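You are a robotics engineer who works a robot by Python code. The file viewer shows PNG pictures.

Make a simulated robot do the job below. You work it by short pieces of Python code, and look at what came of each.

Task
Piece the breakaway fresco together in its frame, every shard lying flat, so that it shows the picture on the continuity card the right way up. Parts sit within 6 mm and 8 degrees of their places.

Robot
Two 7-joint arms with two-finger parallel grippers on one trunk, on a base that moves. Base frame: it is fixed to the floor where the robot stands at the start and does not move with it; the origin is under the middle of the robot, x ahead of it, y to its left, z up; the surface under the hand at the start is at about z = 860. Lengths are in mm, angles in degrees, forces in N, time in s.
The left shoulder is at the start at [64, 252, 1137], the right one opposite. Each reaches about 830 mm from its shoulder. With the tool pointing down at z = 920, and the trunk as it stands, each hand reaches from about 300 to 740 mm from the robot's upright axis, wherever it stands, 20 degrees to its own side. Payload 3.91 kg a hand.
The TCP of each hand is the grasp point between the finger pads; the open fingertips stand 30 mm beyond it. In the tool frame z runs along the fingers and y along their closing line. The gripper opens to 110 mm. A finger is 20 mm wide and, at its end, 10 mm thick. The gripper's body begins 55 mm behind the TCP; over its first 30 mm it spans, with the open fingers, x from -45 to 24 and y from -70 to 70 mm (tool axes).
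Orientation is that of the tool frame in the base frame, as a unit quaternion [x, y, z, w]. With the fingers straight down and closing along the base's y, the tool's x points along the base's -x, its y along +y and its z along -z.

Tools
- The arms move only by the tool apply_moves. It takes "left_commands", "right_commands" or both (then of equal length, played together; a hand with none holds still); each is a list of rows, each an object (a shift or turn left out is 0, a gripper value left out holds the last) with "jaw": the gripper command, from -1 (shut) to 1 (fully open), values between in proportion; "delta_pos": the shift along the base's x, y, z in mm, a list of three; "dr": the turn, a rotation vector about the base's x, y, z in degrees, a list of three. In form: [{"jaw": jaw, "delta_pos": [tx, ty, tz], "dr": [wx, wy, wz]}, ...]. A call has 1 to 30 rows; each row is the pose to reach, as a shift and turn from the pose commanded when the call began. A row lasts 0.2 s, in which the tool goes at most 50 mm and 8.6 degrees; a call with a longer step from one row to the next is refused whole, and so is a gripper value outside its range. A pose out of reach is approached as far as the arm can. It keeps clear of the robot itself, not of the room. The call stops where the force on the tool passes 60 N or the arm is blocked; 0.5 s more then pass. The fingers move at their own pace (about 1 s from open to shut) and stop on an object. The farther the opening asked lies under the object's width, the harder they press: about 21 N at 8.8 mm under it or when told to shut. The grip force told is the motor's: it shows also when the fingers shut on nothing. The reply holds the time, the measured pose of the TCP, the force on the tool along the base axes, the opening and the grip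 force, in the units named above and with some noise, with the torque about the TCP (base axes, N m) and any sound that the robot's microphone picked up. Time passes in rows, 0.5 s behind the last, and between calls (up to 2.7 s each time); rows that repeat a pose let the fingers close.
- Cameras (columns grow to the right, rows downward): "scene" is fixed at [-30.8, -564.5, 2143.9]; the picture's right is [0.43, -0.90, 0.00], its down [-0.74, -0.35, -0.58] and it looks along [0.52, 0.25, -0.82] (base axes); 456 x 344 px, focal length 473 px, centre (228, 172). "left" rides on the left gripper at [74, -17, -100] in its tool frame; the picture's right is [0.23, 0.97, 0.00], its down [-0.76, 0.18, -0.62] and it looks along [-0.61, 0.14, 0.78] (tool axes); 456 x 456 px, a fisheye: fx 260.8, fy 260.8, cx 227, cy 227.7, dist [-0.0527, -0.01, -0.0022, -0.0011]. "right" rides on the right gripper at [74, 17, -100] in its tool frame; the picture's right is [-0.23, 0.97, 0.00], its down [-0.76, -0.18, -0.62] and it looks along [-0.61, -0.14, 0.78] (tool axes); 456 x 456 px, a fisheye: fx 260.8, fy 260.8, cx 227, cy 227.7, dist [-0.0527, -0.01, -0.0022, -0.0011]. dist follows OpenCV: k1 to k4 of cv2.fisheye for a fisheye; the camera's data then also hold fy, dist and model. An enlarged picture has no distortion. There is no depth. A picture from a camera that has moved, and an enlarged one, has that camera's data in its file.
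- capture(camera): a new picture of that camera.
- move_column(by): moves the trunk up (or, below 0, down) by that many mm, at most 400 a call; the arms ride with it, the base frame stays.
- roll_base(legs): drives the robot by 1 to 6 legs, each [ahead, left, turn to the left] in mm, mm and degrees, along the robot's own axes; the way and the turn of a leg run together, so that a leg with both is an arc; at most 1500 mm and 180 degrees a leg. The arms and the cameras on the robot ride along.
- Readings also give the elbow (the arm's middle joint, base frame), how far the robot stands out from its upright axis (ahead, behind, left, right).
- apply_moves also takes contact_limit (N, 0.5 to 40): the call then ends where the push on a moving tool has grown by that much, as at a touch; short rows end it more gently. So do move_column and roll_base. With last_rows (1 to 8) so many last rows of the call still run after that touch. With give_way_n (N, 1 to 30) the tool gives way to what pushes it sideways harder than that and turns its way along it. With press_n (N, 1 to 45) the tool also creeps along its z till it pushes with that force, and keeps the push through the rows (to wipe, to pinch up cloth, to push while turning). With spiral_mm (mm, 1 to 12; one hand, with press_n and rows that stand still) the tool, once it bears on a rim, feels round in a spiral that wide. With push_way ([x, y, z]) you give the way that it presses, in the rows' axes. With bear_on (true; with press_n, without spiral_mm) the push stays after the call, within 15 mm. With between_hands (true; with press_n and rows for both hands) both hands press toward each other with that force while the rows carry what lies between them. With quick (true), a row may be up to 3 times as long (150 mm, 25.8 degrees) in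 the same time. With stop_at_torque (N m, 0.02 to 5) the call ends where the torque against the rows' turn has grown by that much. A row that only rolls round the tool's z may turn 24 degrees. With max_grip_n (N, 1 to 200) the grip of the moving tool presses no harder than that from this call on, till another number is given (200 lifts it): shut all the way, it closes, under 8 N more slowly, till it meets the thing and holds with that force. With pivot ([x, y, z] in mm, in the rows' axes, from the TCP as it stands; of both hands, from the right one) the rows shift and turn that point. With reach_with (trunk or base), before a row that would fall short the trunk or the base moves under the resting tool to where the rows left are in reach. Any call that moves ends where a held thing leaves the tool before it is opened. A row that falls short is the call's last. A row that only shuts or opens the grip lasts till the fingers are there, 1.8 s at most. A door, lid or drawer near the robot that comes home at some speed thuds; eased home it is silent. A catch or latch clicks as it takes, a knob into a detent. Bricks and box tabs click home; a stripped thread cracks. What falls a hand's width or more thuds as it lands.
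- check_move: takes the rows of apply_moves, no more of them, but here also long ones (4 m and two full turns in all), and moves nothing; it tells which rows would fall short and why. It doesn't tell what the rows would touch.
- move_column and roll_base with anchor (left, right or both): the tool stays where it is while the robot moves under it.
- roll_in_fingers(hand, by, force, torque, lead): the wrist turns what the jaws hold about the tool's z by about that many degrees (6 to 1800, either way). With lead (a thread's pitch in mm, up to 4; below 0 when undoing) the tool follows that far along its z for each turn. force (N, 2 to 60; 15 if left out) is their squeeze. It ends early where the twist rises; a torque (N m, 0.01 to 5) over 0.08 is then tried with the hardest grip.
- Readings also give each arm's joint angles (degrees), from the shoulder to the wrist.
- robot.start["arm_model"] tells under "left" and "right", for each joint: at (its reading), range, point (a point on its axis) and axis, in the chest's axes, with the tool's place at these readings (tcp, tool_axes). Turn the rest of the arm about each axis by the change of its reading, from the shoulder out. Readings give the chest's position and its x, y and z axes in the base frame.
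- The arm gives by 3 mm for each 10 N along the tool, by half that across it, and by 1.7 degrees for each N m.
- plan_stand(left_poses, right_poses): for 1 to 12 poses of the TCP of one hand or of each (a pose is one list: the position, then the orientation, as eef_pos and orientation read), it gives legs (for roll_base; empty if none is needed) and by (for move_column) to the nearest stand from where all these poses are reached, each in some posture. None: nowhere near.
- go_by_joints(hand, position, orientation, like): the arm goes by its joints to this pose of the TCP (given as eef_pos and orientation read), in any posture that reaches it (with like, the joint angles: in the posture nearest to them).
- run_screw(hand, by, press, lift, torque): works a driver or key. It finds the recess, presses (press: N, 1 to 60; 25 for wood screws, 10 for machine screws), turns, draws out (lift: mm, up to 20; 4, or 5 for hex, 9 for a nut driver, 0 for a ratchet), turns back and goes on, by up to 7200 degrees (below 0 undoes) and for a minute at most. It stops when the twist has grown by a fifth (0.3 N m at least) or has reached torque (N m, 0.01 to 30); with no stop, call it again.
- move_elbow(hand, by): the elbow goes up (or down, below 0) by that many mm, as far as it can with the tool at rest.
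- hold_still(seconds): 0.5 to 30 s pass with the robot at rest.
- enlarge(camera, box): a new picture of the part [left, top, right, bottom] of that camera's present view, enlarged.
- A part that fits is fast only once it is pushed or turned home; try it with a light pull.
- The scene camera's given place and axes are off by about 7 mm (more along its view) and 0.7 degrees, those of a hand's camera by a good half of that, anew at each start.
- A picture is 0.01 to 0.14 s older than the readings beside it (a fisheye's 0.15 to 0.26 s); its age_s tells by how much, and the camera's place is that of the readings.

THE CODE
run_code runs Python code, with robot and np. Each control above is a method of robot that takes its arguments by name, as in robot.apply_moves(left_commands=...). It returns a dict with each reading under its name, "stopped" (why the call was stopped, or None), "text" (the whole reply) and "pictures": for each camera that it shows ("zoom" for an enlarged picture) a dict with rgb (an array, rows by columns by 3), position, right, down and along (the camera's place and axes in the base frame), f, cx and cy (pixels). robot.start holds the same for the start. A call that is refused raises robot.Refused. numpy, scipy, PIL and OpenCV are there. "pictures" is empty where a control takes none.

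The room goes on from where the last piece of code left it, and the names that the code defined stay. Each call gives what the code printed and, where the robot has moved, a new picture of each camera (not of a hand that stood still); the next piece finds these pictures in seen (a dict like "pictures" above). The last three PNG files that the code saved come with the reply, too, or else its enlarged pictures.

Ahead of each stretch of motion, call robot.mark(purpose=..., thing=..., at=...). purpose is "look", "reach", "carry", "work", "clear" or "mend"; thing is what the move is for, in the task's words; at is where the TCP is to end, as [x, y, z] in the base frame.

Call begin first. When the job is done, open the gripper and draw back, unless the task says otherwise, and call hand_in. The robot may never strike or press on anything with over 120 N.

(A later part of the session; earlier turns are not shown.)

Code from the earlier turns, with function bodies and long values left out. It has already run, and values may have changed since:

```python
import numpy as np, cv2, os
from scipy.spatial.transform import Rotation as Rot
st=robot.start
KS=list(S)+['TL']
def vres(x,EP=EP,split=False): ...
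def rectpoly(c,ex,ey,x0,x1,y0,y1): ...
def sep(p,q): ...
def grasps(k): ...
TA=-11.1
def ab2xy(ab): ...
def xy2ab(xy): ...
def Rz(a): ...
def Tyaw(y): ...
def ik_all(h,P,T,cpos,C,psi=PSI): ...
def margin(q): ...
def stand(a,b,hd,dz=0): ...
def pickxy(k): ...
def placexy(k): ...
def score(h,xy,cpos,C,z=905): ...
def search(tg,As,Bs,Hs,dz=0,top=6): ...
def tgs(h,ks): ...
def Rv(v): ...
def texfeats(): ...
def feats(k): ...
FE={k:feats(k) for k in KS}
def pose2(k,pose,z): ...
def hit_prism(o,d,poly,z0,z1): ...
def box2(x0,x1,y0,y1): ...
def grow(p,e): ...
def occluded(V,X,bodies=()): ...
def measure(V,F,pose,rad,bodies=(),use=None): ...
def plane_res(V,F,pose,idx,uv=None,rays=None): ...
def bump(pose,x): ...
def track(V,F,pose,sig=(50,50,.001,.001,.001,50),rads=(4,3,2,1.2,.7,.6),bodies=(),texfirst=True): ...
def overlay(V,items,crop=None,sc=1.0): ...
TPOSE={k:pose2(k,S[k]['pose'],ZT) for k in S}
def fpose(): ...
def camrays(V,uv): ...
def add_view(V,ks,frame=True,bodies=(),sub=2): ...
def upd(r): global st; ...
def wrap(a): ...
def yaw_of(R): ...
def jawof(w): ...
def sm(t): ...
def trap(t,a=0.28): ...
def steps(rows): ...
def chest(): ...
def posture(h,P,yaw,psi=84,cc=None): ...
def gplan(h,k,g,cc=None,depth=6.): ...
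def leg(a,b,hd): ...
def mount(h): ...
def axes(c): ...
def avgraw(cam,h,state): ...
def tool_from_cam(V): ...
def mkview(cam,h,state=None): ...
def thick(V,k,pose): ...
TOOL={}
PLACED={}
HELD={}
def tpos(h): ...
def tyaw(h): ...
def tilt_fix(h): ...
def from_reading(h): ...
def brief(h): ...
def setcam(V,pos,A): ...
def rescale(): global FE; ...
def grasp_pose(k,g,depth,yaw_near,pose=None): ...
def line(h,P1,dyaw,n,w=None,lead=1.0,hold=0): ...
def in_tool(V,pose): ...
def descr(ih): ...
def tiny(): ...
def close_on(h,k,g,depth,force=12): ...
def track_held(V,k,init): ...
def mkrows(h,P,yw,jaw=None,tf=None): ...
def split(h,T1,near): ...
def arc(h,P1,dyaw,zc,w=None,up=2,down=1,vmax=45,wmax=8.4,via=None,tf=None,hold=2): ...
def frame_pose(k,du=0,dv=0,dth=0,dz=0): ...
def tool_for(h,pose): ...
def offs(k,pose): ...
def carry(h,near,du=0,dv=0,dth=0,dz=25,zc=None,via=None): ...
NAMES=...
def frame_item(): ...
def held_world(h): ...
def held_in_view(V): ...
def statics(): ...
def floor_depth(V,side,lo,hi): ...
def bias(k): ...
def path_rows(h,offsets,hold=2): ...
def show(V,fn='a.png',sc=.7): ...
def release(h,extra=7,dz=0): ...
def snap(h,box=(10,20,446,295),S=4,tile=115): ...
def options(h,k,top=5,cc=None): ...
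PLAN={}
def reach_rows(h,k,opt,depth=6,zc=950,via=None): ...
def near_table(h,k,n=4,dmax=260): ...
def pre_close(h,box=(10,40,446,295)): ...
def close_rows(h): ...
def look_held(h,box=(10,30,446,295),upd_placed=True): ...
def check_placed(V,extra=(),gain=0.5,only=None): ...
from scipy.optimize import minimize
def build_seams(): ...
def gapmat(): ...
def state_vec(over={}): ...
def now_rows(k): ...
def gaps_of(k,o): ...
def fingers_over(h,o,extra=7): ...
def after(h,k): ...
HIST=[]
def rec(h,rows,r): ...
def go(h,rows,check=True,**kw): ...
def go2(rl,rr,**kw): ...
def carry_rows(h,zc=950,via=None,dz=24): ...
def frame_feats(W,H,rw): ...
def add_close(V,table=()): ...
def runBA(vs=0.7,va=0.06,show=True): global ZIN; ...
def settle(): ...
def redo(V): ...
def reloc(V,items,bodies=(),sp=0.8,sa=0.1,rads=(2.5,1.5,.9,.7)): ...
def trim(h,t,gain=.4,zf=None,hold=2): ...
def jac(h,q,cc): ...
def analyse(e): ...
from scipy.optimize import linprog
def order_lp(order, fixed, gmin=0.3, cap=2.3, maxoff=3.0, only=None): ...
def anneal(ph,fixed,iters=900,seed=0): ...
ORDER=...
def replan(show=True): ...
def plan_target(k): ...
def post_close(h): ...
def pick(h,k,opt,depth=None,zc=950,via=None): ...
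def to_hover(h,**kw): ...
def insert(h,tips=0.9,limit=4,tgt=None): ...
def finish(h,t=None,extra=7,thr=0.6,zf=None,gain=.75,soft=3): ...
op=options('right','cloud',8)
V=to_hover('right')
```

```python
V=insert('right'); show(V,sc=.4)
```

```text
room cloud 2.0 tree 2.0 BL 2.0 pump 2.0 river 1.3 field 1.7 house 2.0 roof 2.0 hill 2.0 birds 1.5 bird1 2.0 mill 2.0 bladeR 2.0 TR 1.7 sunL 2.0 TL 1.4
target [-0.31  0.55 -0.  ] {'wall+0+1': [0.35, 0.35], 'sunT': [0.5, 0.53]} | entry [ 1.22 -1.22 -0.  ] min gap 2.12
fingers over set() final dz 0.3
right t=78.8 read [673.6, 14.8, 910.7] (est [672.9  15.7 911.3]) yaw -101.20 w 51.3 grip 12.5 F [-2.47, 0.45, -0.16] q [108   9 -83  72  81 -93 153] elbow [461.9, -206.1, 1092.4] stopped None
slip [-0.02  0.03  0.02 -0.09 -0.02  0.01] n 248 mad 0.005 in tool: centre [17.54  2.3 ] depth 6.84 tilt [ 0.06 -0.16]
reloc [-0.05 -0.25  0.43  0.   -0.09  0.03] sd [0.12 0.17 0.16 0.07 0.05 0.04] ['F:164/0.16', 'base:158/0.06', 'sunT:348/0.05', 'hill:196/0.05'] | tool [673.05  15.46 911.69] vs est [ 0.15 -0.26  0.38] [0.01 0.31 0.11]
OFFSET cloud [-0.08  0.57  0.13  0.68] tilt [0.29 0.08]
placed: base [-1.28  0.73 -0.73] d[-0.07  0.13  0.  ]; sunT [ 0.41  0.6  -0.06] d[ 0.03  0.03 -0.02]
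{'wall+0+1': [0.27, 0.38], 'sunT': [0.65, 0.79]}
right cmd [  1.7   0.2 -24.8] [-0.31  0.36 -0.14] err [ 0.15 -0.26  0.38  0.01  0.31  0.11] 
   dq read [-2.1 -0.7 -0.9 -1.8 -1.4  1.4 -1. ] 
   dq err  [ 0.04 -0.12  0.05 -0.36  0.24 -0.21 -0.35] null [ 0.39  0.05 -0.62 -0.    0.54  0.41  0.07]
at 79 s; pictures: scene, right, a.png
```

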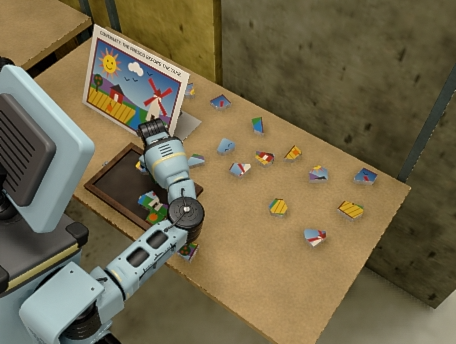

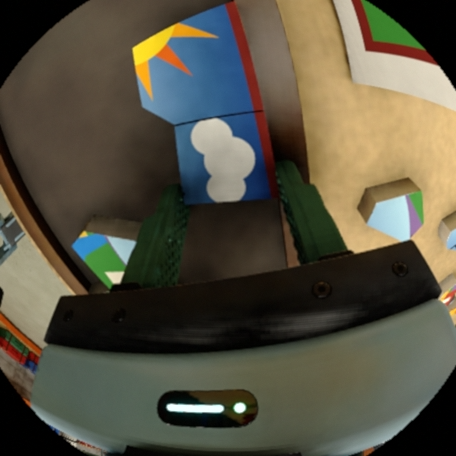

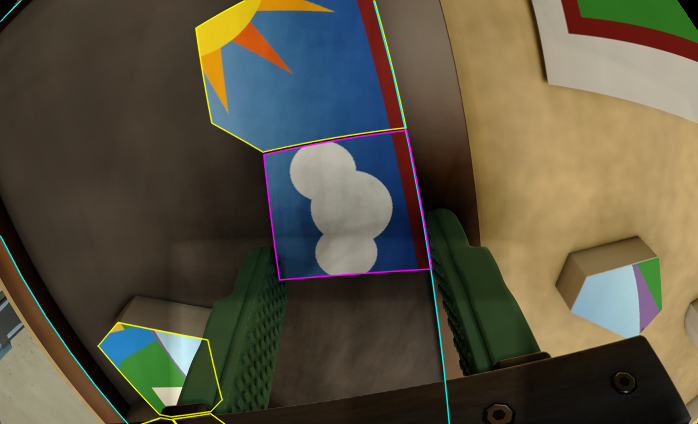

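```python
V=finish('right'); print(add_close(V))
WG=0.62; SE=build_seams(); GM,G0=gapmat()
import inspect
def order_lp(order,fixed,gmin=0.3,cap=2.3,maxoff=3.0,wmin=0.05):
    n=len(order); pos={k:i for i,k in enumerate(order)}; NV=6*n+n+1+3*n
    A=[];b=[]
    for r,(a,bb,nn,e,g) in enumerate(SE):
        names=[a]+([bb] if bb else []); fr=[j for j in names if j in pos]
        if not fr: continue
        g0=g+sum(GM[r,3*KS.index(j):3*KS.index(j)+3]@fixed[j][:3] for j in names if j not in pos)
        co={j:GM[r,3*KS.index(j):3*KS.index(j)+3] for j in fr}; last=max(fr,key=pos.get)
        row=np.zeros(NV)
        for j in fr: row[3*pos[j]:3*pos[j]+3]=-co[j]
        A.append(row); b.append(g0-(gmin if bb else wmin))
        row=np.zeros(NV)
        for j in fr:
            o=3*n if j==last else 0; row[o+3*pos[j]:o+3*pos[j]+3]=-co[j]
        row[6*n+pos[last]]=1; A.append(row); b.append(g0)
    for i in range(n):
        row=np.zeros(NV); row[7*n]=1; row[6*n+i]=-1; A.append(row); b.append(0)
        for d in range(3):
            for s in (1,-1):
                row=np.zeros(NV); row[3*i+d]=s; row[7*n+1+3*i+d]=-1; A.append(row); b.append(0)
                row=np.zeros(NV); row[3*i+d]=s; row[3*n+3*i+d]=-s; A.append(row); b.append(4 if d<2 else .3)
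    c=np.zeros(NV); c[6*n:7*n]=-1; c[7*n]=-4; c[7*n+1:]=np.tile([.06,.06,.25],n)
    bd=[(-maxoff,maxoff),(-maxoff,maxoff),(-1,1)]*n+[(-7,7),(-7,7),(-1,1)]*n+[(None,cap)]*(n+1)+[(0,None)]*(3*n)
    s=linprog(c,A_ub=np.array(A),b_ub=b,bounds=bd,method='highs')
    if s.x is None: return None
    return dict(val=-s.fun,final=dict(zip(order,s.x[:3*n].reshape(n,3))),entry=dict(zip(order,s.x[3*n:6*n].reshape(n,3))),c=dict(zip(order,s.x[6*n:7*n])),cmin=s.x[7*n])
x=runBA(); redo(V)
replan()
op=options('right','tree',6); tiny()
```

```text
right t=80.3 read [673.9, 14.7, 910.7] (est [673.   15.5 911.7]) yaw -101.20 w 58.6 grip 0.1 F [-0.67, 0.18, 0.16] q [108   9 -83  72  81 -93 153] elbow [461.9, -206.1, 1092.4] stopped None
expected [-0.08  0.57  0.13]
reloc [ 0.09 -0.12  0.03  0.01 -0.1   0.03] sd [0.11 0.16 0.15 0.07 0.04 0.03] ['F:170/0.09', 'base:141/0.04', 'sunT:386/0.05', 'hill:196/0.05'] | tool [673.33  15.34 911.66] vs est [ 0.28 -0.12 -0.03] [ 0.01 -0.01 -0.01]
RESTS cloud [-0.03  0.49  0.12] mad 0.041 | free fit dz 0.04 tilt [0.05 0.09]
placed: base [-1.28  0.76 -0.74] d[-0.03  0.06 -0.01]; sunT [ 0.42  0.62 -0.05] d[0.01 0.03 0.  ]; cloud [-0.03  0.49  0.12] d[0. 0. 0.]
{'wall+0+1': [0.35, 0.46], 'sunT': [0.71, 0.83]}
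['sunT@', 'cloud@', 'F']
left [-5.47 -0.63 -4.35  0.32  0.17 -0.29] [0.18 0.19 0.49 0.05 0.05 0.05] was [-5.47 -0.62 -3.92  0.34  0.17 -0.28]
right [-0.76  1.04  5.2   0.03 -0.32  0.37] [0.12 0.13 0.42 0.02 0.03 0.04] was [-0.71  0.96  5.67  0.02 -0.34  0.37]
scene [  1.97  -3.39 -10.65  -0.02  -0.01   0.3 ] [0.83 0.62 0.7  0.02 0.03 0.04] was [  2.59  -3.27 -10.62  -0.01  -0.03   0.31]
ZT ZF FW FH ZIN sc FR [ 879.948  879.394  279.977  185.09     8.033    1.       1.    -101.143  610.932   46.748    0.958    0.638   -0.171   -0.001    0.089    0.214] 
 sd [0.426 0.425 0.131 0.082 0.094 0.    0.    0.042 0.237 0.219 0.008 0.166 0.025 0.036 0.031 0.05 ]
view noise [[-0.32 -0.22 -0.2   0.02  0.01  0.02]
 [ 0.77  0.07  0.63 -0.07 -0.03  0.  ]
 [ 0.89 -0.17 -0.91 -0.01  0.02  0.  ]
 [ 0.04  0.46 -0.48  0.03  0.02 -0.  ]
 [-0.39 -0.27 -0.47  0.07  0.04  0.01]]
worst [(0.121, 13, 'BR@'), (0.125, 14, 'F'), (0.134, 12, 'BR@'), (0.142, 4, 'F'), (0.173, 15, 'F')]
{'BR': [0.03, 0.07, -0.04], 'edgeR': [-0.76, -0.21, 0.12], 'base': [-1.14, 0.68, -0.71], 'sunT': [0.48, 0.65, -0.03], 'cloud': [0.05, 0.53, 0.09]}
reloc [-0.5  -0.48 -0.16  0.03 -0.03  0.02] sd [0.11 0.18 0.16 0.07 0.05 0.04] ['F:169/0.12', 'base:142/0.04', 'sunT:386/0.05', 'cloud:339/0.04'] | tool [672.92  14.88 911.46] vs est [-0.42 -0.45 -0.2 ] [ 0.02  0.07 -0.01]
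room tree 2.0 BL 2.0 pump 2.0 river 1.2 field 1.7 house 2.0 roof 2.0 hill 2.0 birds 1.6 bird1 2.0 mill 2.0 bladeR 1.9 TR 1.3 sunL 2.0 TL 1.2
0 c6.9 dir 0 w57 al0 mg5.7 off8 [] yaw -0 d 169 q7 153->56->-100
1 c7.6 dir 111 w56 al0 mg6.8 off12 [] yaw -69 d 169 q7 153->121->-33
2 c9.4 dir 0 w57 al0 mg5.7 off8 [] yaw 180 d -191 q7 153->-124->80
3 c10.1 dir 111 w56 al0 mg6.8 off12 [] yaw 111 d -191 q7 153->-59->147
4 c10.1 dir 80 w59 al0 mg9.4 off17 [] yaw -100 d 169 q7 153->151->-1
5 c19.1 dir 0 w57 al10 mg0.7 off9 [] yaw -0 d 169 q7 153->54->-97
at 80 s; pictures: scene, right, n.png
```

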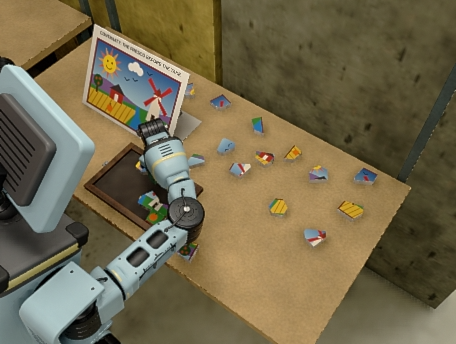

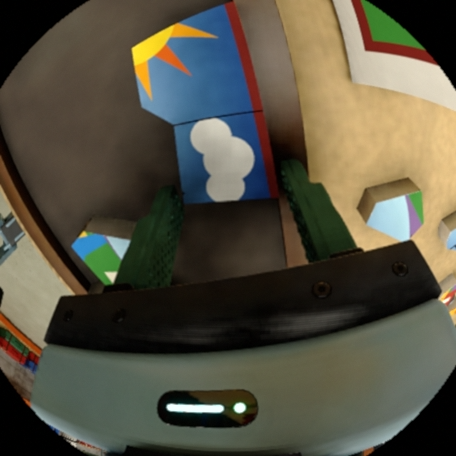

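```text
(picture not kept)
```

```python
V=pick('right','tree',op[1],depth=5.9)
V=to_hover('right'); print(add_close(V)); show(V,sc=.4)
```

```text
rows 16 [41.3  4.4] turn 32
right t=83.8 read [472.7, -202.0, 902.7] (est [ 471.8 -203.9  904. ]) yaw -69.38 w 69.4 grip 0.1 F [0.1, 0.0, 0.4] q [101  62 -80 126  82 -91 122] elbow [261.8, -429.0, 1093.2] stopped None
right t=85.5 read [472.4, -202.1, 902.8] (est [ 471.8 -203.9  904. ]) yaw -69.38 w 55.4 grip 12.2 F [0.03, 0.02, 0.05] q [103  62 -82 126  82 -90 122] elbow [263.5, -427.5, 1096.0] stopped None
reloc [ 0.02  0.62  0.39  0.02 -0.01  0.02] sd [0.43 0.24 0.43 0.07 0.07 0.07] ['F:76/0.03', 'edgeR:80/0.20'] | tool [ 471.89 -203.28  903.95] vs est [ 0.06  0.66 -0.1 ] [-0.08 -0.11 -0.21]
held tree z 0.66 [ 0.39 -0.04 -0.01] moved [0.11 0.13] 0.17 n 511 mad 0.074 inl 0.99 in tool: centre [13.99  6.21] depth 6.40 tilt [-0.07  0.05] w 55.4 of 55.8
   outline {0: 0.01, 2: -0.04, 3: -0.05, 4: 0.23, 5: 0.04}
room tree 2.0 BL 2.0 pump 2.0 river 1.2 field 1.7 house 2.0 roof 2.0 hill 2.0 birds 1.6 bird1 2.0 mill 2.0 bladeR 1.9 TR 1.3 sunL 2.0 TL 1.2
target [-0.57  0.68 -0.  ] {'wall-1+0': [0.05, 0.05]} | entry [1.44 0.68 0.  ] min gap 2.05
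rows 30 [23.6  9.8] turn 169.0
right t=91.6 read [619.3, 177.4, 934.4] (est [618.5 177.1 935.6]) yaw 99.57 w 55.4 grip 12.0 F [-0.3, 0.12, -0.77] q [112 -10 -87  68  85 -92 -32] elbow [474.0, -96.6, 1115.9] stopped None
slip [ 0.01  0.04 -0.05  0.09 -0.03  0.  ] n 460 mad 0.010 in tool: centre [13.95  6.19] depth 6.35 tilt [0.01 0.09]
reloc [ 0.1  -0.57 -0.07 -0.04 -0.02 -0.04] sd [0.21 0.21 0.07 0.06 0.06 0.05] ['F:298/0.04', 'sunT:386/0.09'] | tool [618.65 176.43 935.47] vs est [ 0.2  -0.63 -0.11] [ 0.1  -0.18 -0.05]
OFFSET tree [ 1.93  1.05 -0.05 23.79] tilt [-0.21 -0.19]
placed: sunT [0.42 0.63 0.1 ] d[-0.12 -0.03  0.26]
['sunT@', 'F']
at 92 s; pictures: scene, right, a.png
```

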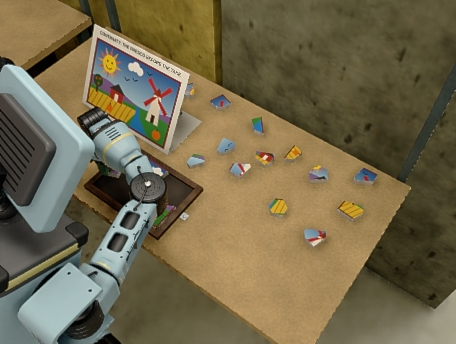

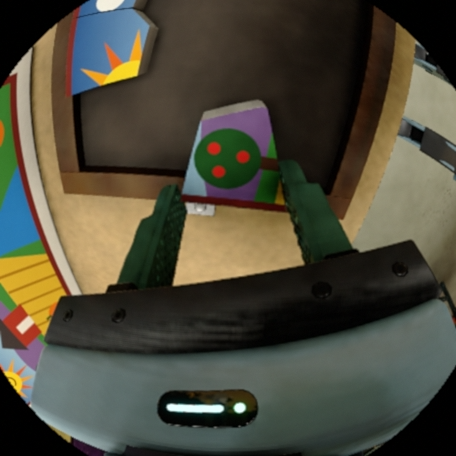

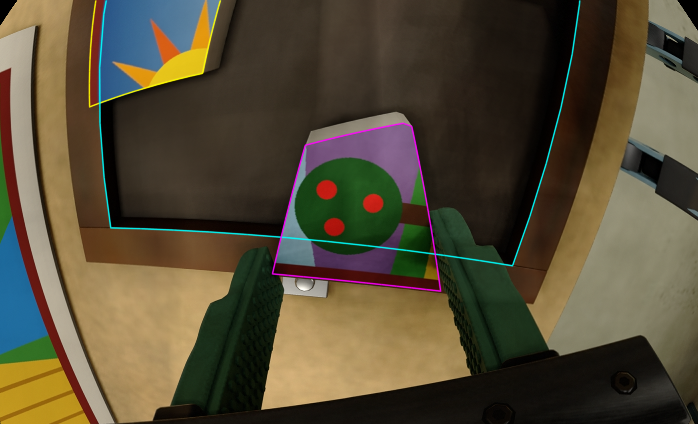

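```python
def order_lp(order,fixed,gmin=0.3,cap=2.3,maxoff=3.0,wmin=0.05,slide=9):
    n=len(order); pos={k:i for i,k in enumerate(order)}; NV=6*n+n+1+3*n+n
    A=[];b=[]; oS=10*n+1
    for r,(a,bb,nn,e,g) in enumerate(SE):
        names=[a]+([bb] if bb else []); fr=[j for j in names if j in pos]
        if not fr: continue
        g0=g+sum(GM[r,3*KS.index(j):3*KS.index(j)+3]@fixed[j][:3] for j in names if j not in pos)
        co={j:GM[r,3*KS.index(j):3*KS.index(j)+3] for j in fr}; last=max(fr,key=pos.get)
        row=np.zeros(NV)
        for j in fr: row[3*pos[j]:3*pos[j]+3]=-co[j]
        A.append(row); b.append(g0-(-0.1 if bb else wmin))
        if bb:
            row=row.copy(); row[oS+pos[last]]=1; A.append(row); b.append(g0)
        row=np.zeros(NV)
        for j in fr:
            o=3*n if j==last else 0; row[o+3*pos[j]:o+3*pos[j]+3]=-co[j]
        row[6*n+pos[last]]=1; A.append(row); b.append(g0)
    for i in range(n):
        row=np.zeros(NV); row[7*n]=1; row[6*n+i]=-1; A.append(row); b.append(0)
        for d in range(3):
            for s in (1,-1):
                row=np.zeros(NV); row[3*i+d]=s; row[7*n+1+3*i+d]=-1; A.append(row); b.append(0)
                row=np.zeros(NV); row[3*i+d]=s; row[3*n+3*i+d]=-s; A.append(row); b.append(slide if d<2 else .3)
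    c=np.zeros(NV); c[6*n:7*n]=-1; c[7*n]=-4; c[7*n+1:oS]=np.tile([.03,.03,.25],n); c[oS:]=-3
    bd=[(-maxoff,maxoff),(-maxoff,maxoff),(-1,1)]*n+[(-12,12),(-12,12),(-1,1)]*n+[(None,cap)]*(n+1)+[(0,None)]*(3*n)+[(None,gmin)]*n
    s=linprog(c,A_ub=np.array(A),b_ub=b,bounds=bd,method='highs')
    if s.x is None: return None
    return dict(val=-s.fun,final=dict(zip(order,s.x[:3*n].reshape(n,3))),entry=dict(zip(order,s.x[3*n:6*n].reshape(n,3))),c=dict(zip(order,s.x[6*n:7*n])),cmin=s.x[7*n],g=dict(zip(order,s.x[oS:])))
def replan(show=True):
    rest=[k for k in ORDER if k not in PLACED]; r=order_lp(rest,{k:offs(k,p) for k,p in PLACED.items()},gmin=0.35,cap=2.2)
    if show: print('room',' '.join('%s %.1f'%(k,r['c'][k]) for k in rest))
    return r
fixed={k:offs(k,p) for k,p in PLACED.items()}
ph=[['tree'],['BL','pump','river','field','house','roof','hill','birds','bird1','mill','bladeR'],['TR','sunL'],['TL']]
for seed in (0,1,2):
    v,o=anneal(ph,fixed,900,seed); r=order_lp(sum(o,[]),fixed); print(round(v,2))
    print('  '+'; '.join('%s %.1f %s'%(k,r['c'][k],r['final'][k][:2].round(1)) for k in sum(o,[])))
r=order_lp([k for k in ORDER if k not in PLACED],fixed); print(r['val']); print('  '+'; '.join('%s %.1f %s'%(k,r['c'][k],r['final'][k][:2].round(1)) for k in r['c']))
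tiny()
```

```text
47.56
  tree 2.3 [-0.6 -0. ]; BL 2.3 [-0.6  1. ]; pump 2.3 [-2.  -0.6]; river 1.2 [-0. -0.]; field 2.0 [-0.  -0.4]; house 2.3 [-0.1 -1.9]; roof 2.2 [-0.3 -2.1]; hill 2.3 [-1.2 -1.1]; birds 1.6 [-1.9 -0.2]; bird1 2.3 [-0.8  0.6]; mill 2.3 [-2.9  0.5]; bladeR 2.0 [-0.1 -0.9]; TR 1.3 [-0. -0.]; sunL 2.3 [-0. -1.]; TL 1.3 [-0. -0.]
47.56
  tree 2.3 [-0.6 -0. ]; BL 2.3 [-0.6  1. ]; pump 2.3 [-2.  -0.6]; river 1.2 [-0. -0.]; field 2.0 [-0.  -0.4]; house 2.3 [-0.1 -1.9]; roof 2.2 [-0.3 -2.1]; hill 2.3 [-1.2 -1.1]; birds 1.6 [-1.9 -0.2]; bird1 2.3 [-0.8  0.6]; mill 2.3 [-2.9  0.5]; bladeR 2.0 [-0.1 -0.9]; TR 1.3 [-0. -0.]; sunL 2.3 [-0. -1.]; TL 1.3 [-0. -0.]
47.56
  tree 2.3 [-0.6 -0. ]; BL 2.3 [-0.6  1. ]; pump 2.3 [-2.  -0.6]; river 1.2 [-0. -0.]; field 2.0 [-0.  -0.4]; house 2.3 [-0.1 -1.9]; roof 2.2 [-0.3 -2.1]; hill 2.3 [-1.2 -1.1]; birds 1.6 [-1.9 -0.2]; bird1 2.3 [-0.8  0.6]; mill 2.3 [-2.9  0.5]; bladeR 2.0 [-0.1 -0.9]; TR 1.3 [-0. -0.]; sunL 2.3 [-0. -1.]; TL 1.3 [-0. -0.]
47.563215555779664
  tree 2.3 [-0.6 -0. ]; BL 2.3 [-0.6  1. ]; pump 2.3 [-2.  -0.6]; river 1.2 [-0. -0.]; field 2.0 [-0.  -0.4]; house 2.3 [-0.1 -1.9]; roof 2.2 [-0.3 -2.1]; hill 2.3 [-1.2 -1.1]; birds 1.6 [-1.9 -0.2]; bird1 2.3 [-0.8  0.6]; mill 2.3 [-2.9  0.5]; bladeR 2.0 [-0.1 -0.9]; TR 1.3 [-0. -0.]; sunL 2.3 [-0. -1.]; TL 1.3 [-0. -0.]
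at 92 s; pictures: n.png
```

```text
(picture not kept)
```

```python
V=insert('right',tgt=(np.array([-.57,-.2,0]),np.array([1.4,-.2,0]))); show(V,sc=.4)
```

```text
fingers over set() final dz 0.3
right t=94.6 read [618.3, 180.6, 910.9] (est [618.  179.2 911.9]) yaw 99.57 w 55.4 grip 11.9 F [-0.19, 0.0, -0.76] q [110 -11 -88  67  83 -91 -33] elbow [473.1, -89.0, 1102.8] stopped None
slip [-0.01  0.01 -0.02  0.04 -0.01 -0.01] n 460 mad 0.010 in tool: centre [13.94  6.2 ] depth 6.33 tilt [0.05 0.12]
reloc [ 0.04 -0.02  0.41 -0.01 -0.03 -0.04] sd [0.18 0.17 0.05 0.06 0.05 0.04] ['F:320/0.03', 'sunT:370/0.08'] | tool [618.12 179.17 912.31] vs est [ 0.15 -0.03  0.4 ] [-0.01  0.25 -0.08]
OFFSET tree [-0.55 -0.19 -0.09  0.69] tilt [ 0.24 -0.03]
placed: sunT [0.38 0.62 0.18] d[-0.09 -0.02  0.17]
{'wall-1+0': [0.11, 0.02]}
right cmd [ -0.7   2.8 -23.6] [-0.19  0.21  0.05] err [ 0.15 -0.03  0.4  -0.01  0.25 -0.08] 
   dq read [-2.2 -0.7 -1.3 -1.3 -1.4  1.4 -0.5] 
   dq err  [ 0.01 -0.1   0.09 -0.31  0.2  -0.16 -0.13] null [ 0.4   0.01 -0.55 -0.    0.6   0.42  0.05]
at 95 s; pictures: scene, right, a.png
```

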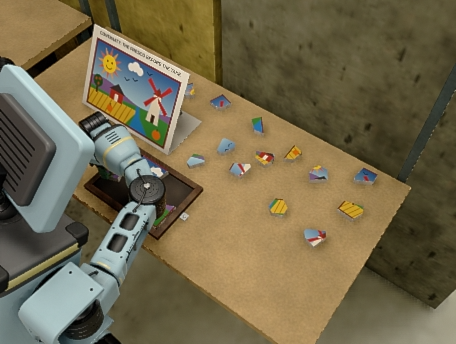

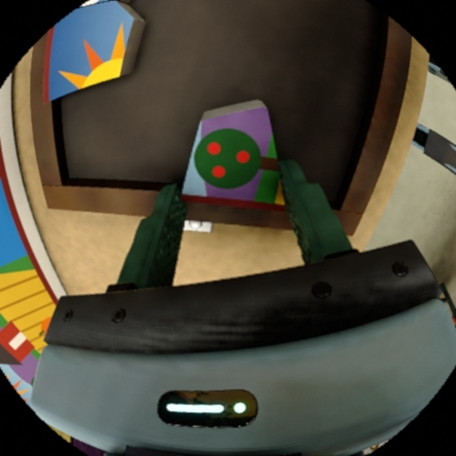

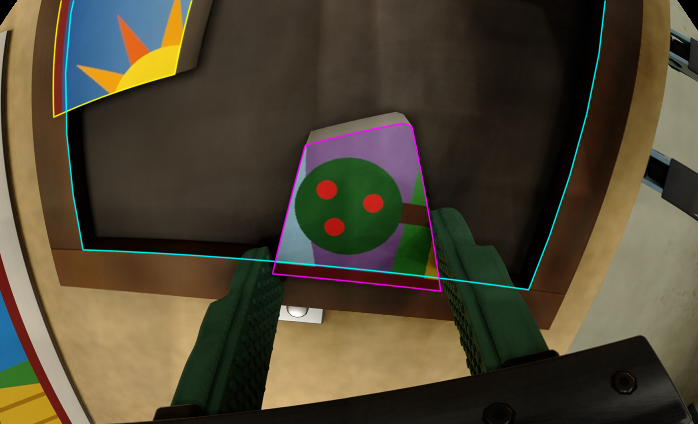

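```python
V=finish('right'); print(add_close(V))
def pickxy(k): return TPOSE[k][1][:2]
search(tgs('right',['bird1','river','pump','roof','BL','house','birds','mill','field','hill','bladeR']),range(260,345,10),range(-130,-15,10),range(24,45,3))
tiny()
```

```text
right t=96.1 read [618.3, 180.6, 910.8] (est [618.1 179.2 912.3]) yaw 99.57 w 62.2 grip 0.0 F [-0.12, 0.07, -0.29] q [110 -11 -88  67  83 -91 -33] elbow [473.1, -89.0, 1102.8] stopped None
expected [-0.55 -0.19 -0.09]
reloc [-0.11  0.06  0.03 -0.01 -0.03 -0.04] sd [0.17 0.18 0.05 0.06 0.05 0.04] ['F:318/0.03', 'sunT:370/0.08'] | tool [618.11 179.22 912.33] vs est [-0.01  0.05  0.02] [ 0.  0. -0.]
RESTS tree [-0.5  -0.39  0.07] mad 0.061 | free fit dz 0.04 tilt [-0.02  0.15]
placed: sunT [0.34 0.62 0.24] d[-0.06  0.    0.12]; tree [-0.5  -0.39  0.07] d[-0. -0.  0.]
{'wall-1+0': [0.09, 0.16]}
['sunT@', 'tree@', 'F']
9.5 (280, -100, 36, [('field', 9), ('roof', 9), ('bird1', 10)])
9.2 (290, -60, 33, [('roof', 9), ('BL', 9), ('river_pl', 9)])
9.1 (290, -70, 33, [('BL', 9), ('field', 10), ('roof', 10)])
8.9 (290, -80, 33, [('BL', 9), ('field', 9), ('BL_pl', 10)])
8.8 (300, -80, 33, [('BL_pl', 9), ('field', 9), ('mill', 10)])
8.8 (280, -90, 36, [('roof', 9), ('bird1', 9), ('field', 10)])
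at 96 s; pictures: scene, right, n.png
```

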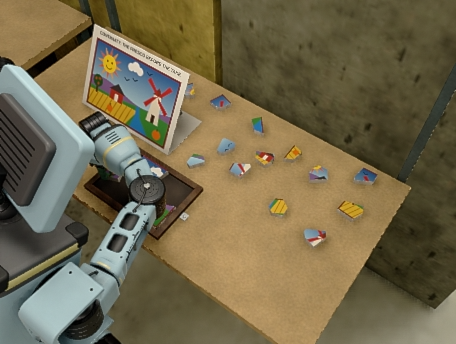

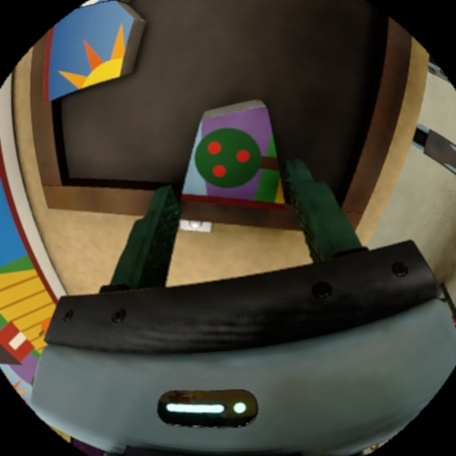

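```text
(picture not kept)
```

```python
def roll_to(a,b,hd):
    x0,y0,h0=st['robot x, y, heading']; L=leg(a,b,hd); print('leg',L)
    r=upd(robot.roll_base(legs=[L])); print(r['stopped'],r['robot x, y, heading'],'ab',xy2ab(r['robot x, y, heading'][:2]).round(0),r['robot x, y, heading'][2]-TA,{k:v for k,v in r.items() if k not in robot.start})
    for h in ('left','right'): from_reading(h); print(brief(h))
    return r
tg=tpos('right')+[0,0,55]
robot.mark(purpose='clear',thing=NAMES['tree'],at=tg.round(1).tolist())
go('right',line('right',tg,0,4))
robot.mark(purpose='reach',thing='the farther shards',at=np.r_[ab2xy([620,290]),967].round(0).tolist())
r=roll_to(290,-70,33)
op=options('right','BL',6); tiny()
```

```text
right t=97.2 read [617.3, 179.6, 967.1] (est [618.1 179.2 967.3]) yaw 99.49 w 62.2 grip 0.1 F [0.3, -0.1, -0.4] q [114 -11 -84  68  86 -95 -32] elbow [473.7, -94.0, 1129.6] stopped None
leg [118.8, -277.6, 33.1]
None [265.2, -122.0, 21.5] ab [284. -69.] 32.6 {}
left t=100.6 read [501.6, 430.6, 999.6] (est [501.6 430.6 999.6]) yaw 41.47 w 59.0 grip 0.1 F [-0.4, -0.1, 0.3] q [118  80 -83 113  94 -98  54] elbow [198.1, 467.6, 1144.9] stopped None
right t=100.6 read [661.2, 177.6, 965.8] (est [661.2 177.6 965.8]) yaw 132.20 w 62.2 grip 0.1 F [-0.1, -0.6, -0.8] q [114 -11 -84  68  86 -95 -32] elbow [684.2, -131.1, 1130.9] stopped None
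0 c5.8 dir 163 w66 al0 mg5.5 off2 ['tree'] yaw -33 d 5 q7 -32->52->145
1 c5.9 dir 163 w66 al0 mg5.5 off2 ['tree'] yaw 147 d 5 q7 -32->-128->-35
2 c9.4 dir 111 w57 al0 mg6.6 off12 ['tree'] yaw 95 d 5 q7 -32->-80->19
3 c12.8 dir 0 w69 al0 mg0.5 off12 [] yaw -16 d 5 q7 -32->33->127
4 c13.0 dir 29 w79 al0 mg-0.8 off6 [] yaw 12 d 5 q7 -32->6->99
5 c13.4 dir 0 w69 al0 mg0.5 off12 [] yaw 164 d 5 q7 -32->-147->-53
at 101 s; pictures: scene, right, left, n.png
```

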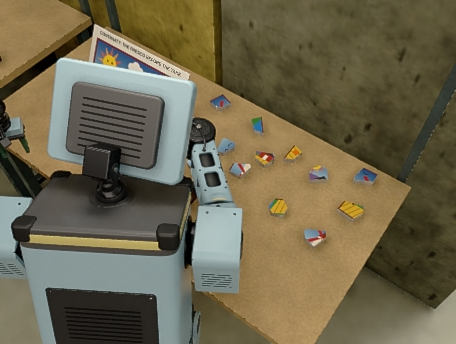

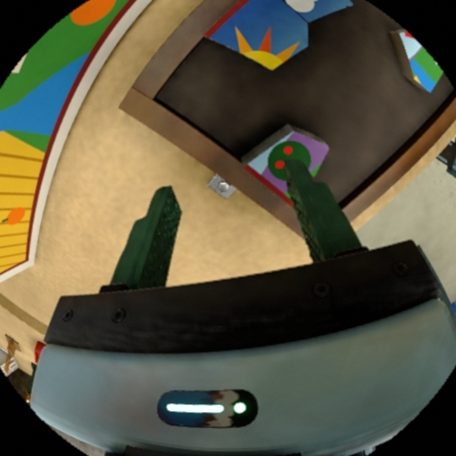

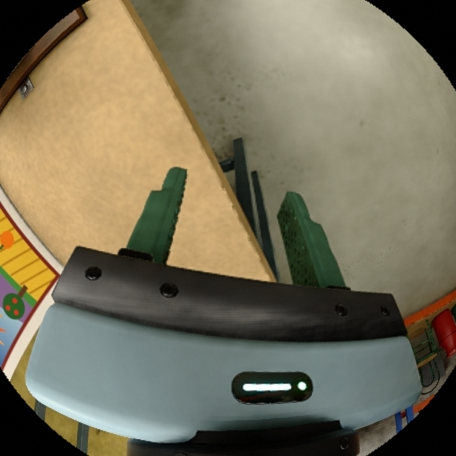

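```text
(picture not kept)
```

```python
settle(); V=snap('right',(10,10,446,295))
reloc(V,[frame_item()]+[(FE[j],p,.5,j) for j,p in PLACED.items()],statics(),sp=1.5); check_placed(V); print(add_close(V))
V=pick('right','BL',op[1])
V=to_hover('right'); print(add_close(V)); show(V,sc=.5)
```

```text
reloc [-1.5  -0.86  1.27 -0.09  0.02 -0.06] sd [0.16 0.16 0.11 0.04 0.05 0.02] ['F:346/0.06', 'edgeR:50/0.12', 'base:466/0.06', 'sunT:379/0.06', 'cloud:33/0.19', 'tree:309/0.05'] | tool [659.73 176.62 966.98] vs est [-1.47 -0.98  1.18] [-0.06  0.03  0.01]
placed: base [-1.15  0.69 -0.71] d[-0.04  0.02 -0.  ]; sunT [0.36 0.63 0.16] d[ 0.04  0.   -0.19]; tree [-0.48 -0.4   0.07] d[ 0.03 -0.03  0.01]
['base@', 'sunT@', 'tree@', 'F']
rows 30 [44.9  0.8] turn 14
right t=107.0 read [814.4, -583.5, 904.4] (est [ 815.  -582.6  904.7]) yaw 146.28 w 80.3 grip 0.1 F [1.1, -0.3, 0.3] q [ 100  100  -83   97   92  -80 -128] elbow [518.4, -653.0, 1147.8] stopped None
right t=108.8 read [814.4, -583.6, 904.5] (est [ 815.  -582.6  904.7]) yaw 146.28 w 65.4 grip 12.1 F [-0.23, 0.0, 0.13] q [ 100  100  -83   97   92  -80 -128] elbow [518.4, -653.0, 1147.8] stopped None
reloc [-0.1   0.51 -0.11  0.02  0.01 -0.  ] sd [0.22 0.18 0.22 0.05 0.06 0.05] ['roof:576/0.05', 'bird1:249/0.06'] | tool [ 814.93 -582.08  904.92] vs est [-0.12  0.55  0.18] [ 0.17 -0.13 -0.23]
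held BL z -0.37 [-0.16 -0.01 -0.03] moved [0.29 0.39] 0.04 n 790 mad 0.025 inl 1.00 in tool: centre [2.72 3.26] depth 4.87 tilt [-0.06 -0.19] w 65.4 of 65.9
   outline {0: -0.0, 2: 0.01, 3: 0.06, 4: 0.03, 5: 0.14}
room BL 2.2 pump 2.2 river 1.2 field 1.9 house 2.2 roof 2.1 hill 2.2 birds 1.6 bird1 2.2 mill 2.2 bladeR 2.0 TR 1.3 sunL 2.2 TL 1.2
target [-0.57  0.46 -0.  ] {'wall+0-1': [1.08, 1.08], 'tree': [0.43, 0.35], 'wall-1+0': [0.05, 0.05]} | entry [ 3.43  0.85 -0.02] min gap 1.41
rows 30 [45.5  0.3] turn 5.3
right t=114.9 read [567.4, 164.1, 936.3] (est [566.4 162.9 937.1]) yaw 151.87 w 65.4 grip 12.6 F [0.35, 0.13, -0.66] q [110 -12 -86  83  83 -94 -35] elbow [677.3, -125.3, 1105.0] stopped None
slip [ 0.02  0.01  0.   -0.02  0.02  0.  ] n 774 mad 0.008 in tool: centre [2.74 3.24] depth 4.87 tilt [-0.06 -0.22]
reloc [ 0.13 -0.   -0.12 -0.01 -0.07 -0.03] sd [0.18 0.2  0.09 0.05 0.06 0.03] ['F:255/0.06', 'BR:11/0.17', 'edgeR:40/0.09', 'base:286/0.06', 'tree:532/0.07'] | tool [566.64 162.95 936.92] vs est [ 0.27  0.02 -0.2 ] [-0.15  0.37  0.26]
OFFSET BL [ 3.44  1.    0.24 23.81] tilt [0.38 0.18]
placed: base [-1.17  0.7  -0.69] d[-0.03  0.02  0.06]; tree [-0.49 -0.4   0.05] d[-0.01 -0.01 -0.04]
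['base@', 'tree@', 'F']
at 115 s; pictures: scene, right, a.png
```

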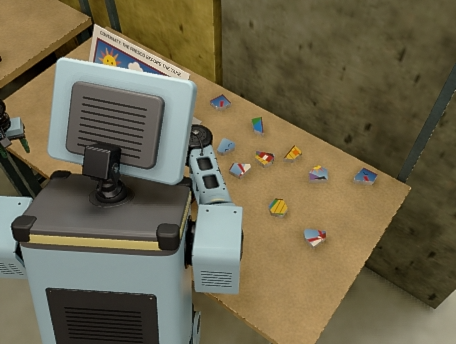

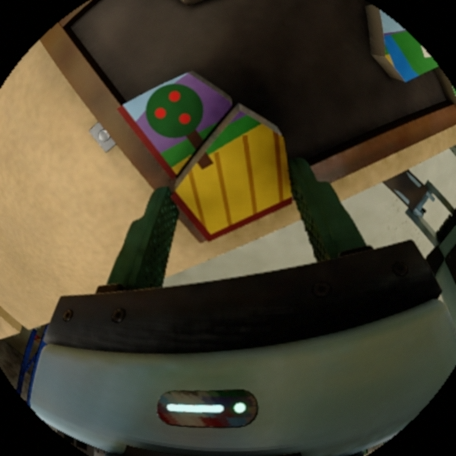

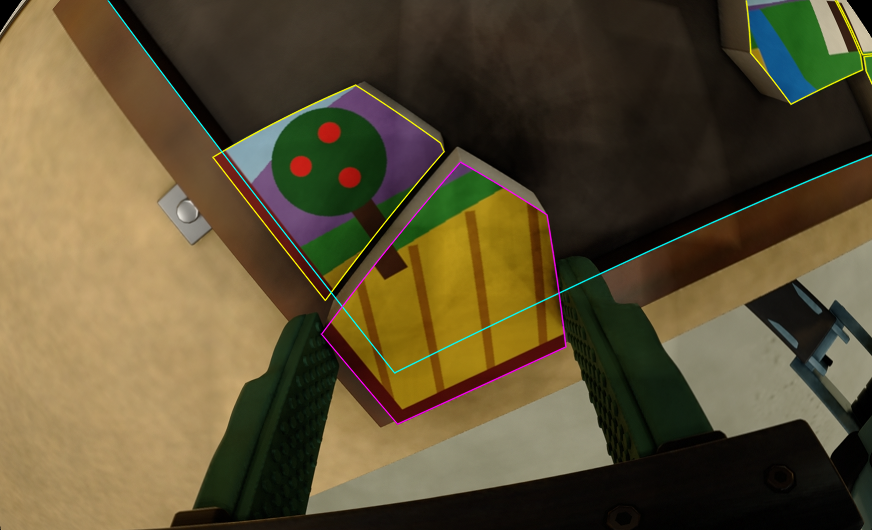

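```python
def plan_target(k,t=None):
    r=replan(); t=r['final'][k] if t is None else np.array(t,float); i=3*KS.index(k); now=now_rows(k); gn=(G0+GM@state_vec({k:t}))[now]; Mk=GM[now][:,i:i+3]
    wall=np.array([s[1] is None for s in SE])[now]; ex=lambda g:np.exp(np.minimum(-g/.3,30)).sum()
    def f(x):
        d1,d2=x[:3],x[3:]; g1=gn+Mk@d1; g2=gn+Mk@d2
        return ex(g1[~wall]-1.3)+ex(g2[wall]-1.0)+ex(g2[~wall]-.25)+.025*(d2[:2]@d2[:2])+.025*((d1-d2)[:2]@(d1-d2)[:2])+.5*(d1[2]**2+d2[2]**2)+(0 if wall.any() else .3*((d1-d2)@(d1-d2)))
    x=minimize(f,np.zeros(6),method='Nelder-Mead',options=dict(maxiter=6000,maxfev=6000,initial_simplex=np.vstack([np.zeros(6),np.diag([1,1,.2,1,1,.2])]),xatol=.01,fatol=1e-5)).x
    g1=gn+Mk@x[:3]; g2=gn+Mk@x[3:]; mn=lambda a:a.min() if len(a) else 9
    print('target',t.round(2),gaps_of(k,t),'| past shards at',(t+x[:3]).round(2),'gap %.2f'%mn(g1[~wall]),'| past wall at',(t+x[3:]).round(2),'wall %.2f shards %.2f'%(mn(g2[wall]),mn(g2[~wall])))
    return t,t+x[:3],t+x[3:],wall.any()
def carry_rows(h,zc=950,via=None,dz=24):
    k=HELD[h][0]; t,e,e2,_=plan_target(k); P,T=tool_for(h,frame_pose(k,*e,dz)); y,tf=split(h,T,PLAN[h]['d'])
    rows=arc(h,P,y,zc,tf=tf,via=via,down=2); print('rows',len(rows),np.round(steps(rows),1),'turn',round(y,1))
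    robot.mark(purpose='carry',thing=NAMES[k],at=tool_for(h,frame_pose(k))[0].round(1).tolist()); return rows
def path_rows(h,offsets,hold=2,tg=0.5):
    k=HELD[h][0]; Ps=[];ys=[]
    for o in offsets:
        P,T=tool_for(h,frame_pose(k,*o)); y,tf=split(h,T,0); Ps.append(P); ys.append(y)
    return mkrows(h,np.array(Ps+Ps[-1:]*hold),ys+ys[-1:]*hold,None,tf*tg)
def insert(h,tips=0.9,limit=4,tgt=None,t=None):
    k=HELD[h][0]; t,e,e2,wl=tgt or plan_target(k,t); hit=set(fingers_over(h,t)+fingers_over(h,e2)); depth=30-HELD[h][1][1][2]
    zf=depth+tips if hit else max(0.3,depth-6.7); PLAN[h].update(t=t,e=e,zf=zf,hit=hit); print('fingers over',hit,'final dz %.1f'%zf)
    z0=offs(k,held_world(h))[3]; mix=lambda a,b,f:a+(b-a)*f
    seq=[(e,max(22.6,z0-1.2)),(e,21),(e,19.3),(e,17.3)]
    if wl:
        seq+=[(mix(e,e2,.6),15.3),(e2,13.6),(e2,12),(e2,10.2)]; z1=10.2
        rest=[(.35,.62),(.8,.22),(1,0)] if zf>4 else [(.15,.68),(.5,.35),(.85,.1),(1,0)]
    else: e2=e; z1=17.3; rest=[(.05,.7),(.35,.38),(.8,.12),(1,0)] if zf>4 else [(0,.76),(.1,.5),(.45,.26),(.85,.08),(1,0)]
    seq+=[(mix(e2,t,f),zf+(z1-zf)*s) for f,s in rest]
    r=go(h,path_rows(h,[(*o,z) for o,z in seq]),contact_limit=limit); settle()
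    V=look_held(h); print(gaps_of(k,offs(k,held_world(h))),'F',st[h+'_mean force']); analyse(HIST[-1]); return V
V=insert('right'); show(V,sc=.4)
```

```text
room BL 2.2 pump 2.2 river 1.2 field 1.9 house 2.2 roof 2.1 hill 2.2 birds 1.6 bird1 2.2 mill 2.2 bladeR 2.0 TR 1.3 sunL 2.2 TL 1.2
target [-0.57  0.46 -0.  ] {'wall+0-1': [1.08, 1.08], 'tree': [0.41, 0.35], 'wall-1+0': [0.05, 0.05]} | past shards at [ 3.69 -0.31 -0.  ] gap 2.61 | past wall at [ 3.13  1.15 -0.03] wall 1.76 shards 1.03
fingers over {'tree'} final dz 5.8
right t=118.2 read [567.5, 166.9, 918.5] (est [566.7 166.9 918.9]) yaw 151.51 w 65.4 grip 12.7 F [0.13, -0.3, -0.48] q [110 -12 -88  82  83 -92 -35] elbow [676.4, -123.9, 1097.2] stopped None
slip [-0.01 -0.01 -0.03  0.01  0.   -0.01] n 774 mad 0.010 in tool: centre [2.73 3.26] depth 4.85 tilt [-0.06 -0.21]
reloc [ 0.04 -1.18 -0.09 -0.01 -0.1   0.02] sd [0.16 0.2  0.09 0.06 0.06 0.04] ['F:262/0.10', 'base:210/0.06', 'tree:490/0.07'] | tool [566.92 165.69 918.71] vs est [ 0.18 -1.22 -0.19] [ 0.07 -0.16  0.03]
OFFSET BL [0.61 0.86 0.03 5.56] tilt [0.04 0.01]
placed: base [-1.18  0.71 -0.68] d[-0.04  0.03  0.03]; tree [-0.51 -0.39  0.02] d[-0.05  0.02 -0.06]
{'wall+0-1': [1.46, 1.49], 'tree': [0.45, 0.45], 'wall-1+0': [1.22, 1.24]} F [-0.32, -0.35, -0.83]
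right cmd [  0.1   4.  -18. ] [ 0.09 -0.19 -0.24] err [ 0.18 -1.22 -0.19  0.07 -0.16  0.03] 
   dq read [-0.4 -0.3 -2.3 -0.7 -0.7  2.2  0. ] 
   dq err  [ 0.02  0.22 -0.07  0.45 -0.13  0.03  0.19] null [ 0.48  0.01 -0.47 -0.    0.54  0.5   0.06]
at 119 s; pictures: scene, right, a.png
```

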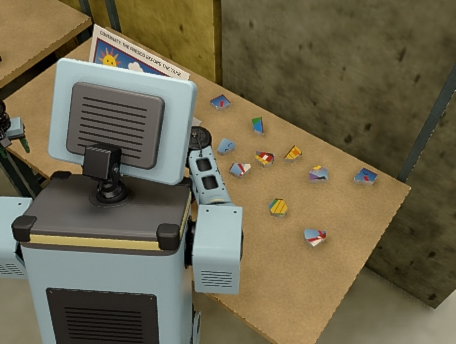

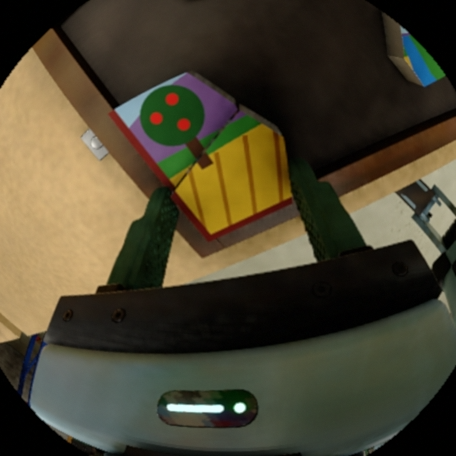

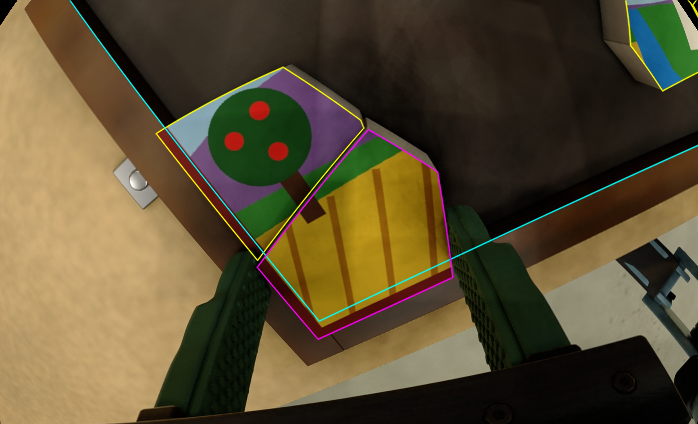

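```python
def trim(h,t,gain=.8,zf=None,hold=2):
    k=HELD[h][0]; o=offs(k,held_world(h)); zf=o[3] if zf is None else zf
    P,T=tool_for(h,frame_pose(k,*t,zf)); P0_,T0_=TOOL[h]; rv=Rot.from_matrix(T@T0_.T).as_rotvec(degrees=True)*[.3,.3,.6]; d=(P-P0_)*[gain,gain,1]
    print('cmd',d.round(2),rv.round(2)); return [dict(delta_pos=d.round(2).tolist(),dr=rv.round(3).tolist()) for _ in range(1+hold)]
r=go('right',[dict(x,jaw=-1.) for x in trim('right',(-.57,.15,0),.9,5.7)],max_grip_n=3); settle()
V=look_held('right'); print(gaps_of('BL',offs('BL',held_world('right')))); analyse(HIST[-1]); tiny()
```

```text
cmd [-0.43  1.16  0.14] [ 0.   -0.01 -0.02]
right t=119.4 read [567.4, 168.6, 917.9] (est [566.5 166.9 918.8]) yaw 151.51 w 65.8 grip 2.7 F [0.77, -0.99, -0.6] q [110 -13 -88  82  83 -92 -35] elbow [675.4, -120.4, 1100.5] stopped None
slip [-0.02 -0.06  0.01  0.   -0.   -0.  ] n 774 mad 0.010 in tool: centre [2.75 3.32] depth 4.86 tilt [-0.05 -0.21]
reloc [-0.41  0.25 -0.17  0.03 -0.05  0.04] sd [0.17 0.19 0.09 0.06 0.07 0.04] ['F:261/0.07', 'base:176/0.06', 'tree:494/0.07'] | tool [566.14 167.12 918.65] vs est [-0.35  0.27 -0.2 ] [-0.02  0.02  0.01]
OFFSET BL [-0.57 -0.19  0.02  5.52] tilt [0.04 0.03]
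placed: base [-1.2   0.72 -0.67] d[-0.05  0.03  0.02]; tree [-0.52 -0.37  0.03] d[-0.01  0.04  0.01]
{'wall+0-1': [0.42, 0.44], 'tree': [1.03, 1.03], 'wall-1+0': [0.05, 0.06]}
right cmd [-0.4  1.2  0.1] [ 0.   -0.01 -0.02] err [-0.35  0.27 -0.2  -0.02  0.02  0.01] 
   dq read [ 0.  -0.4  0.  -0.5  0.  -0.1 -0.1] 
   dq err  [-0.02 -0.07 -0.02 -0.08  0.    0.   -0.01] null [ 0.48  0.01 -0.47 -0.    0.55  0.5   0.06]
at 120 s; pictures: scene, n.png
```

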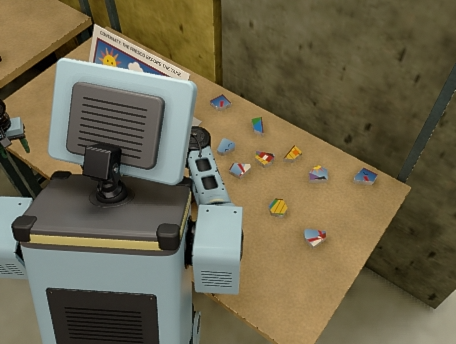

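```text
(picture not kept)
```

```python
V=finish('right',thr=5,soft=0); print(add_close(V))
op=options('right','pump',6); show(V,sc=.4)
```

```text
right t=120.9 read [567.4, 168.7, 917.9] (est [566.1 167.1 918.6]) yaw 151.51 w 73.1 grip 0.1 F [0.08, -0.25, -0.06] q [110 -13 -88  82  83 -92 -35] elbow [674.7, -123.0, 1100.1] stopped None
expected [-0.57 -0.19  0.02]
reloc [-0.08  0.02  0.05  0.03 -0.05  0.03] sd [0.17 0.19 0.09 0.06 0.06 0.04] ['F:259/0.06', 'base:174/0.06', 'tree:532/0.07'] | tool [566.12 167.16 918.68] vs est [-0.02  0.04  0.03] [0.01 0.   0.  ]
RESTS BL [-0.54  0.65  0.1 ] mad 0.028 | free fit dz -0.06 tilt [-0.11 -0.04]
placed: base [-1.22  0.73 -0.67] d[-0.04  0.01 -0.  ]; tree [-0.53 -0.35  0.03] d[-0.02  0.04 -0.  ]; BL [-0.54  0.65  0.1 ] d[-0. -0.  0.]
{'wall+0-1': [1.21, 1.31], 'tree': [0.24, 0.31], 'wall-1+0': [0.06, 0.13]}
['base@', 'tree@', 'BL@', 'F']
0 c7.1 dir 163 w67 al0 mg5.3 off4 ['BL'] yaw 63 d 89 q7 -35->-21->-25
1 c11.6 dir 28 w62 al0 mg1.5 off2 ['BL'] yaw 108 d 89 q7 -35->-67->-71
2 c13.0 dir 28 w62 al0 mg1.5 off2 ['BL'] yaw -72 d 89 q7 -35->113->109
3 c13.4 dir 90 w34 al10 mg1.1 off0 [] yaw -10 d 89 q7 -35->52->48
4 c13.4 dir 80 w34 al10 mg1.1 off0 [] yaw 159 d 89 q7 -35->-117->-122
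5 c13.4 dir 90 w34 al10 mg1.1 off0 [] yaw 170 d 89 q7 -35->-128->-132
at 121 s; pictures: scene, right, a.png
```

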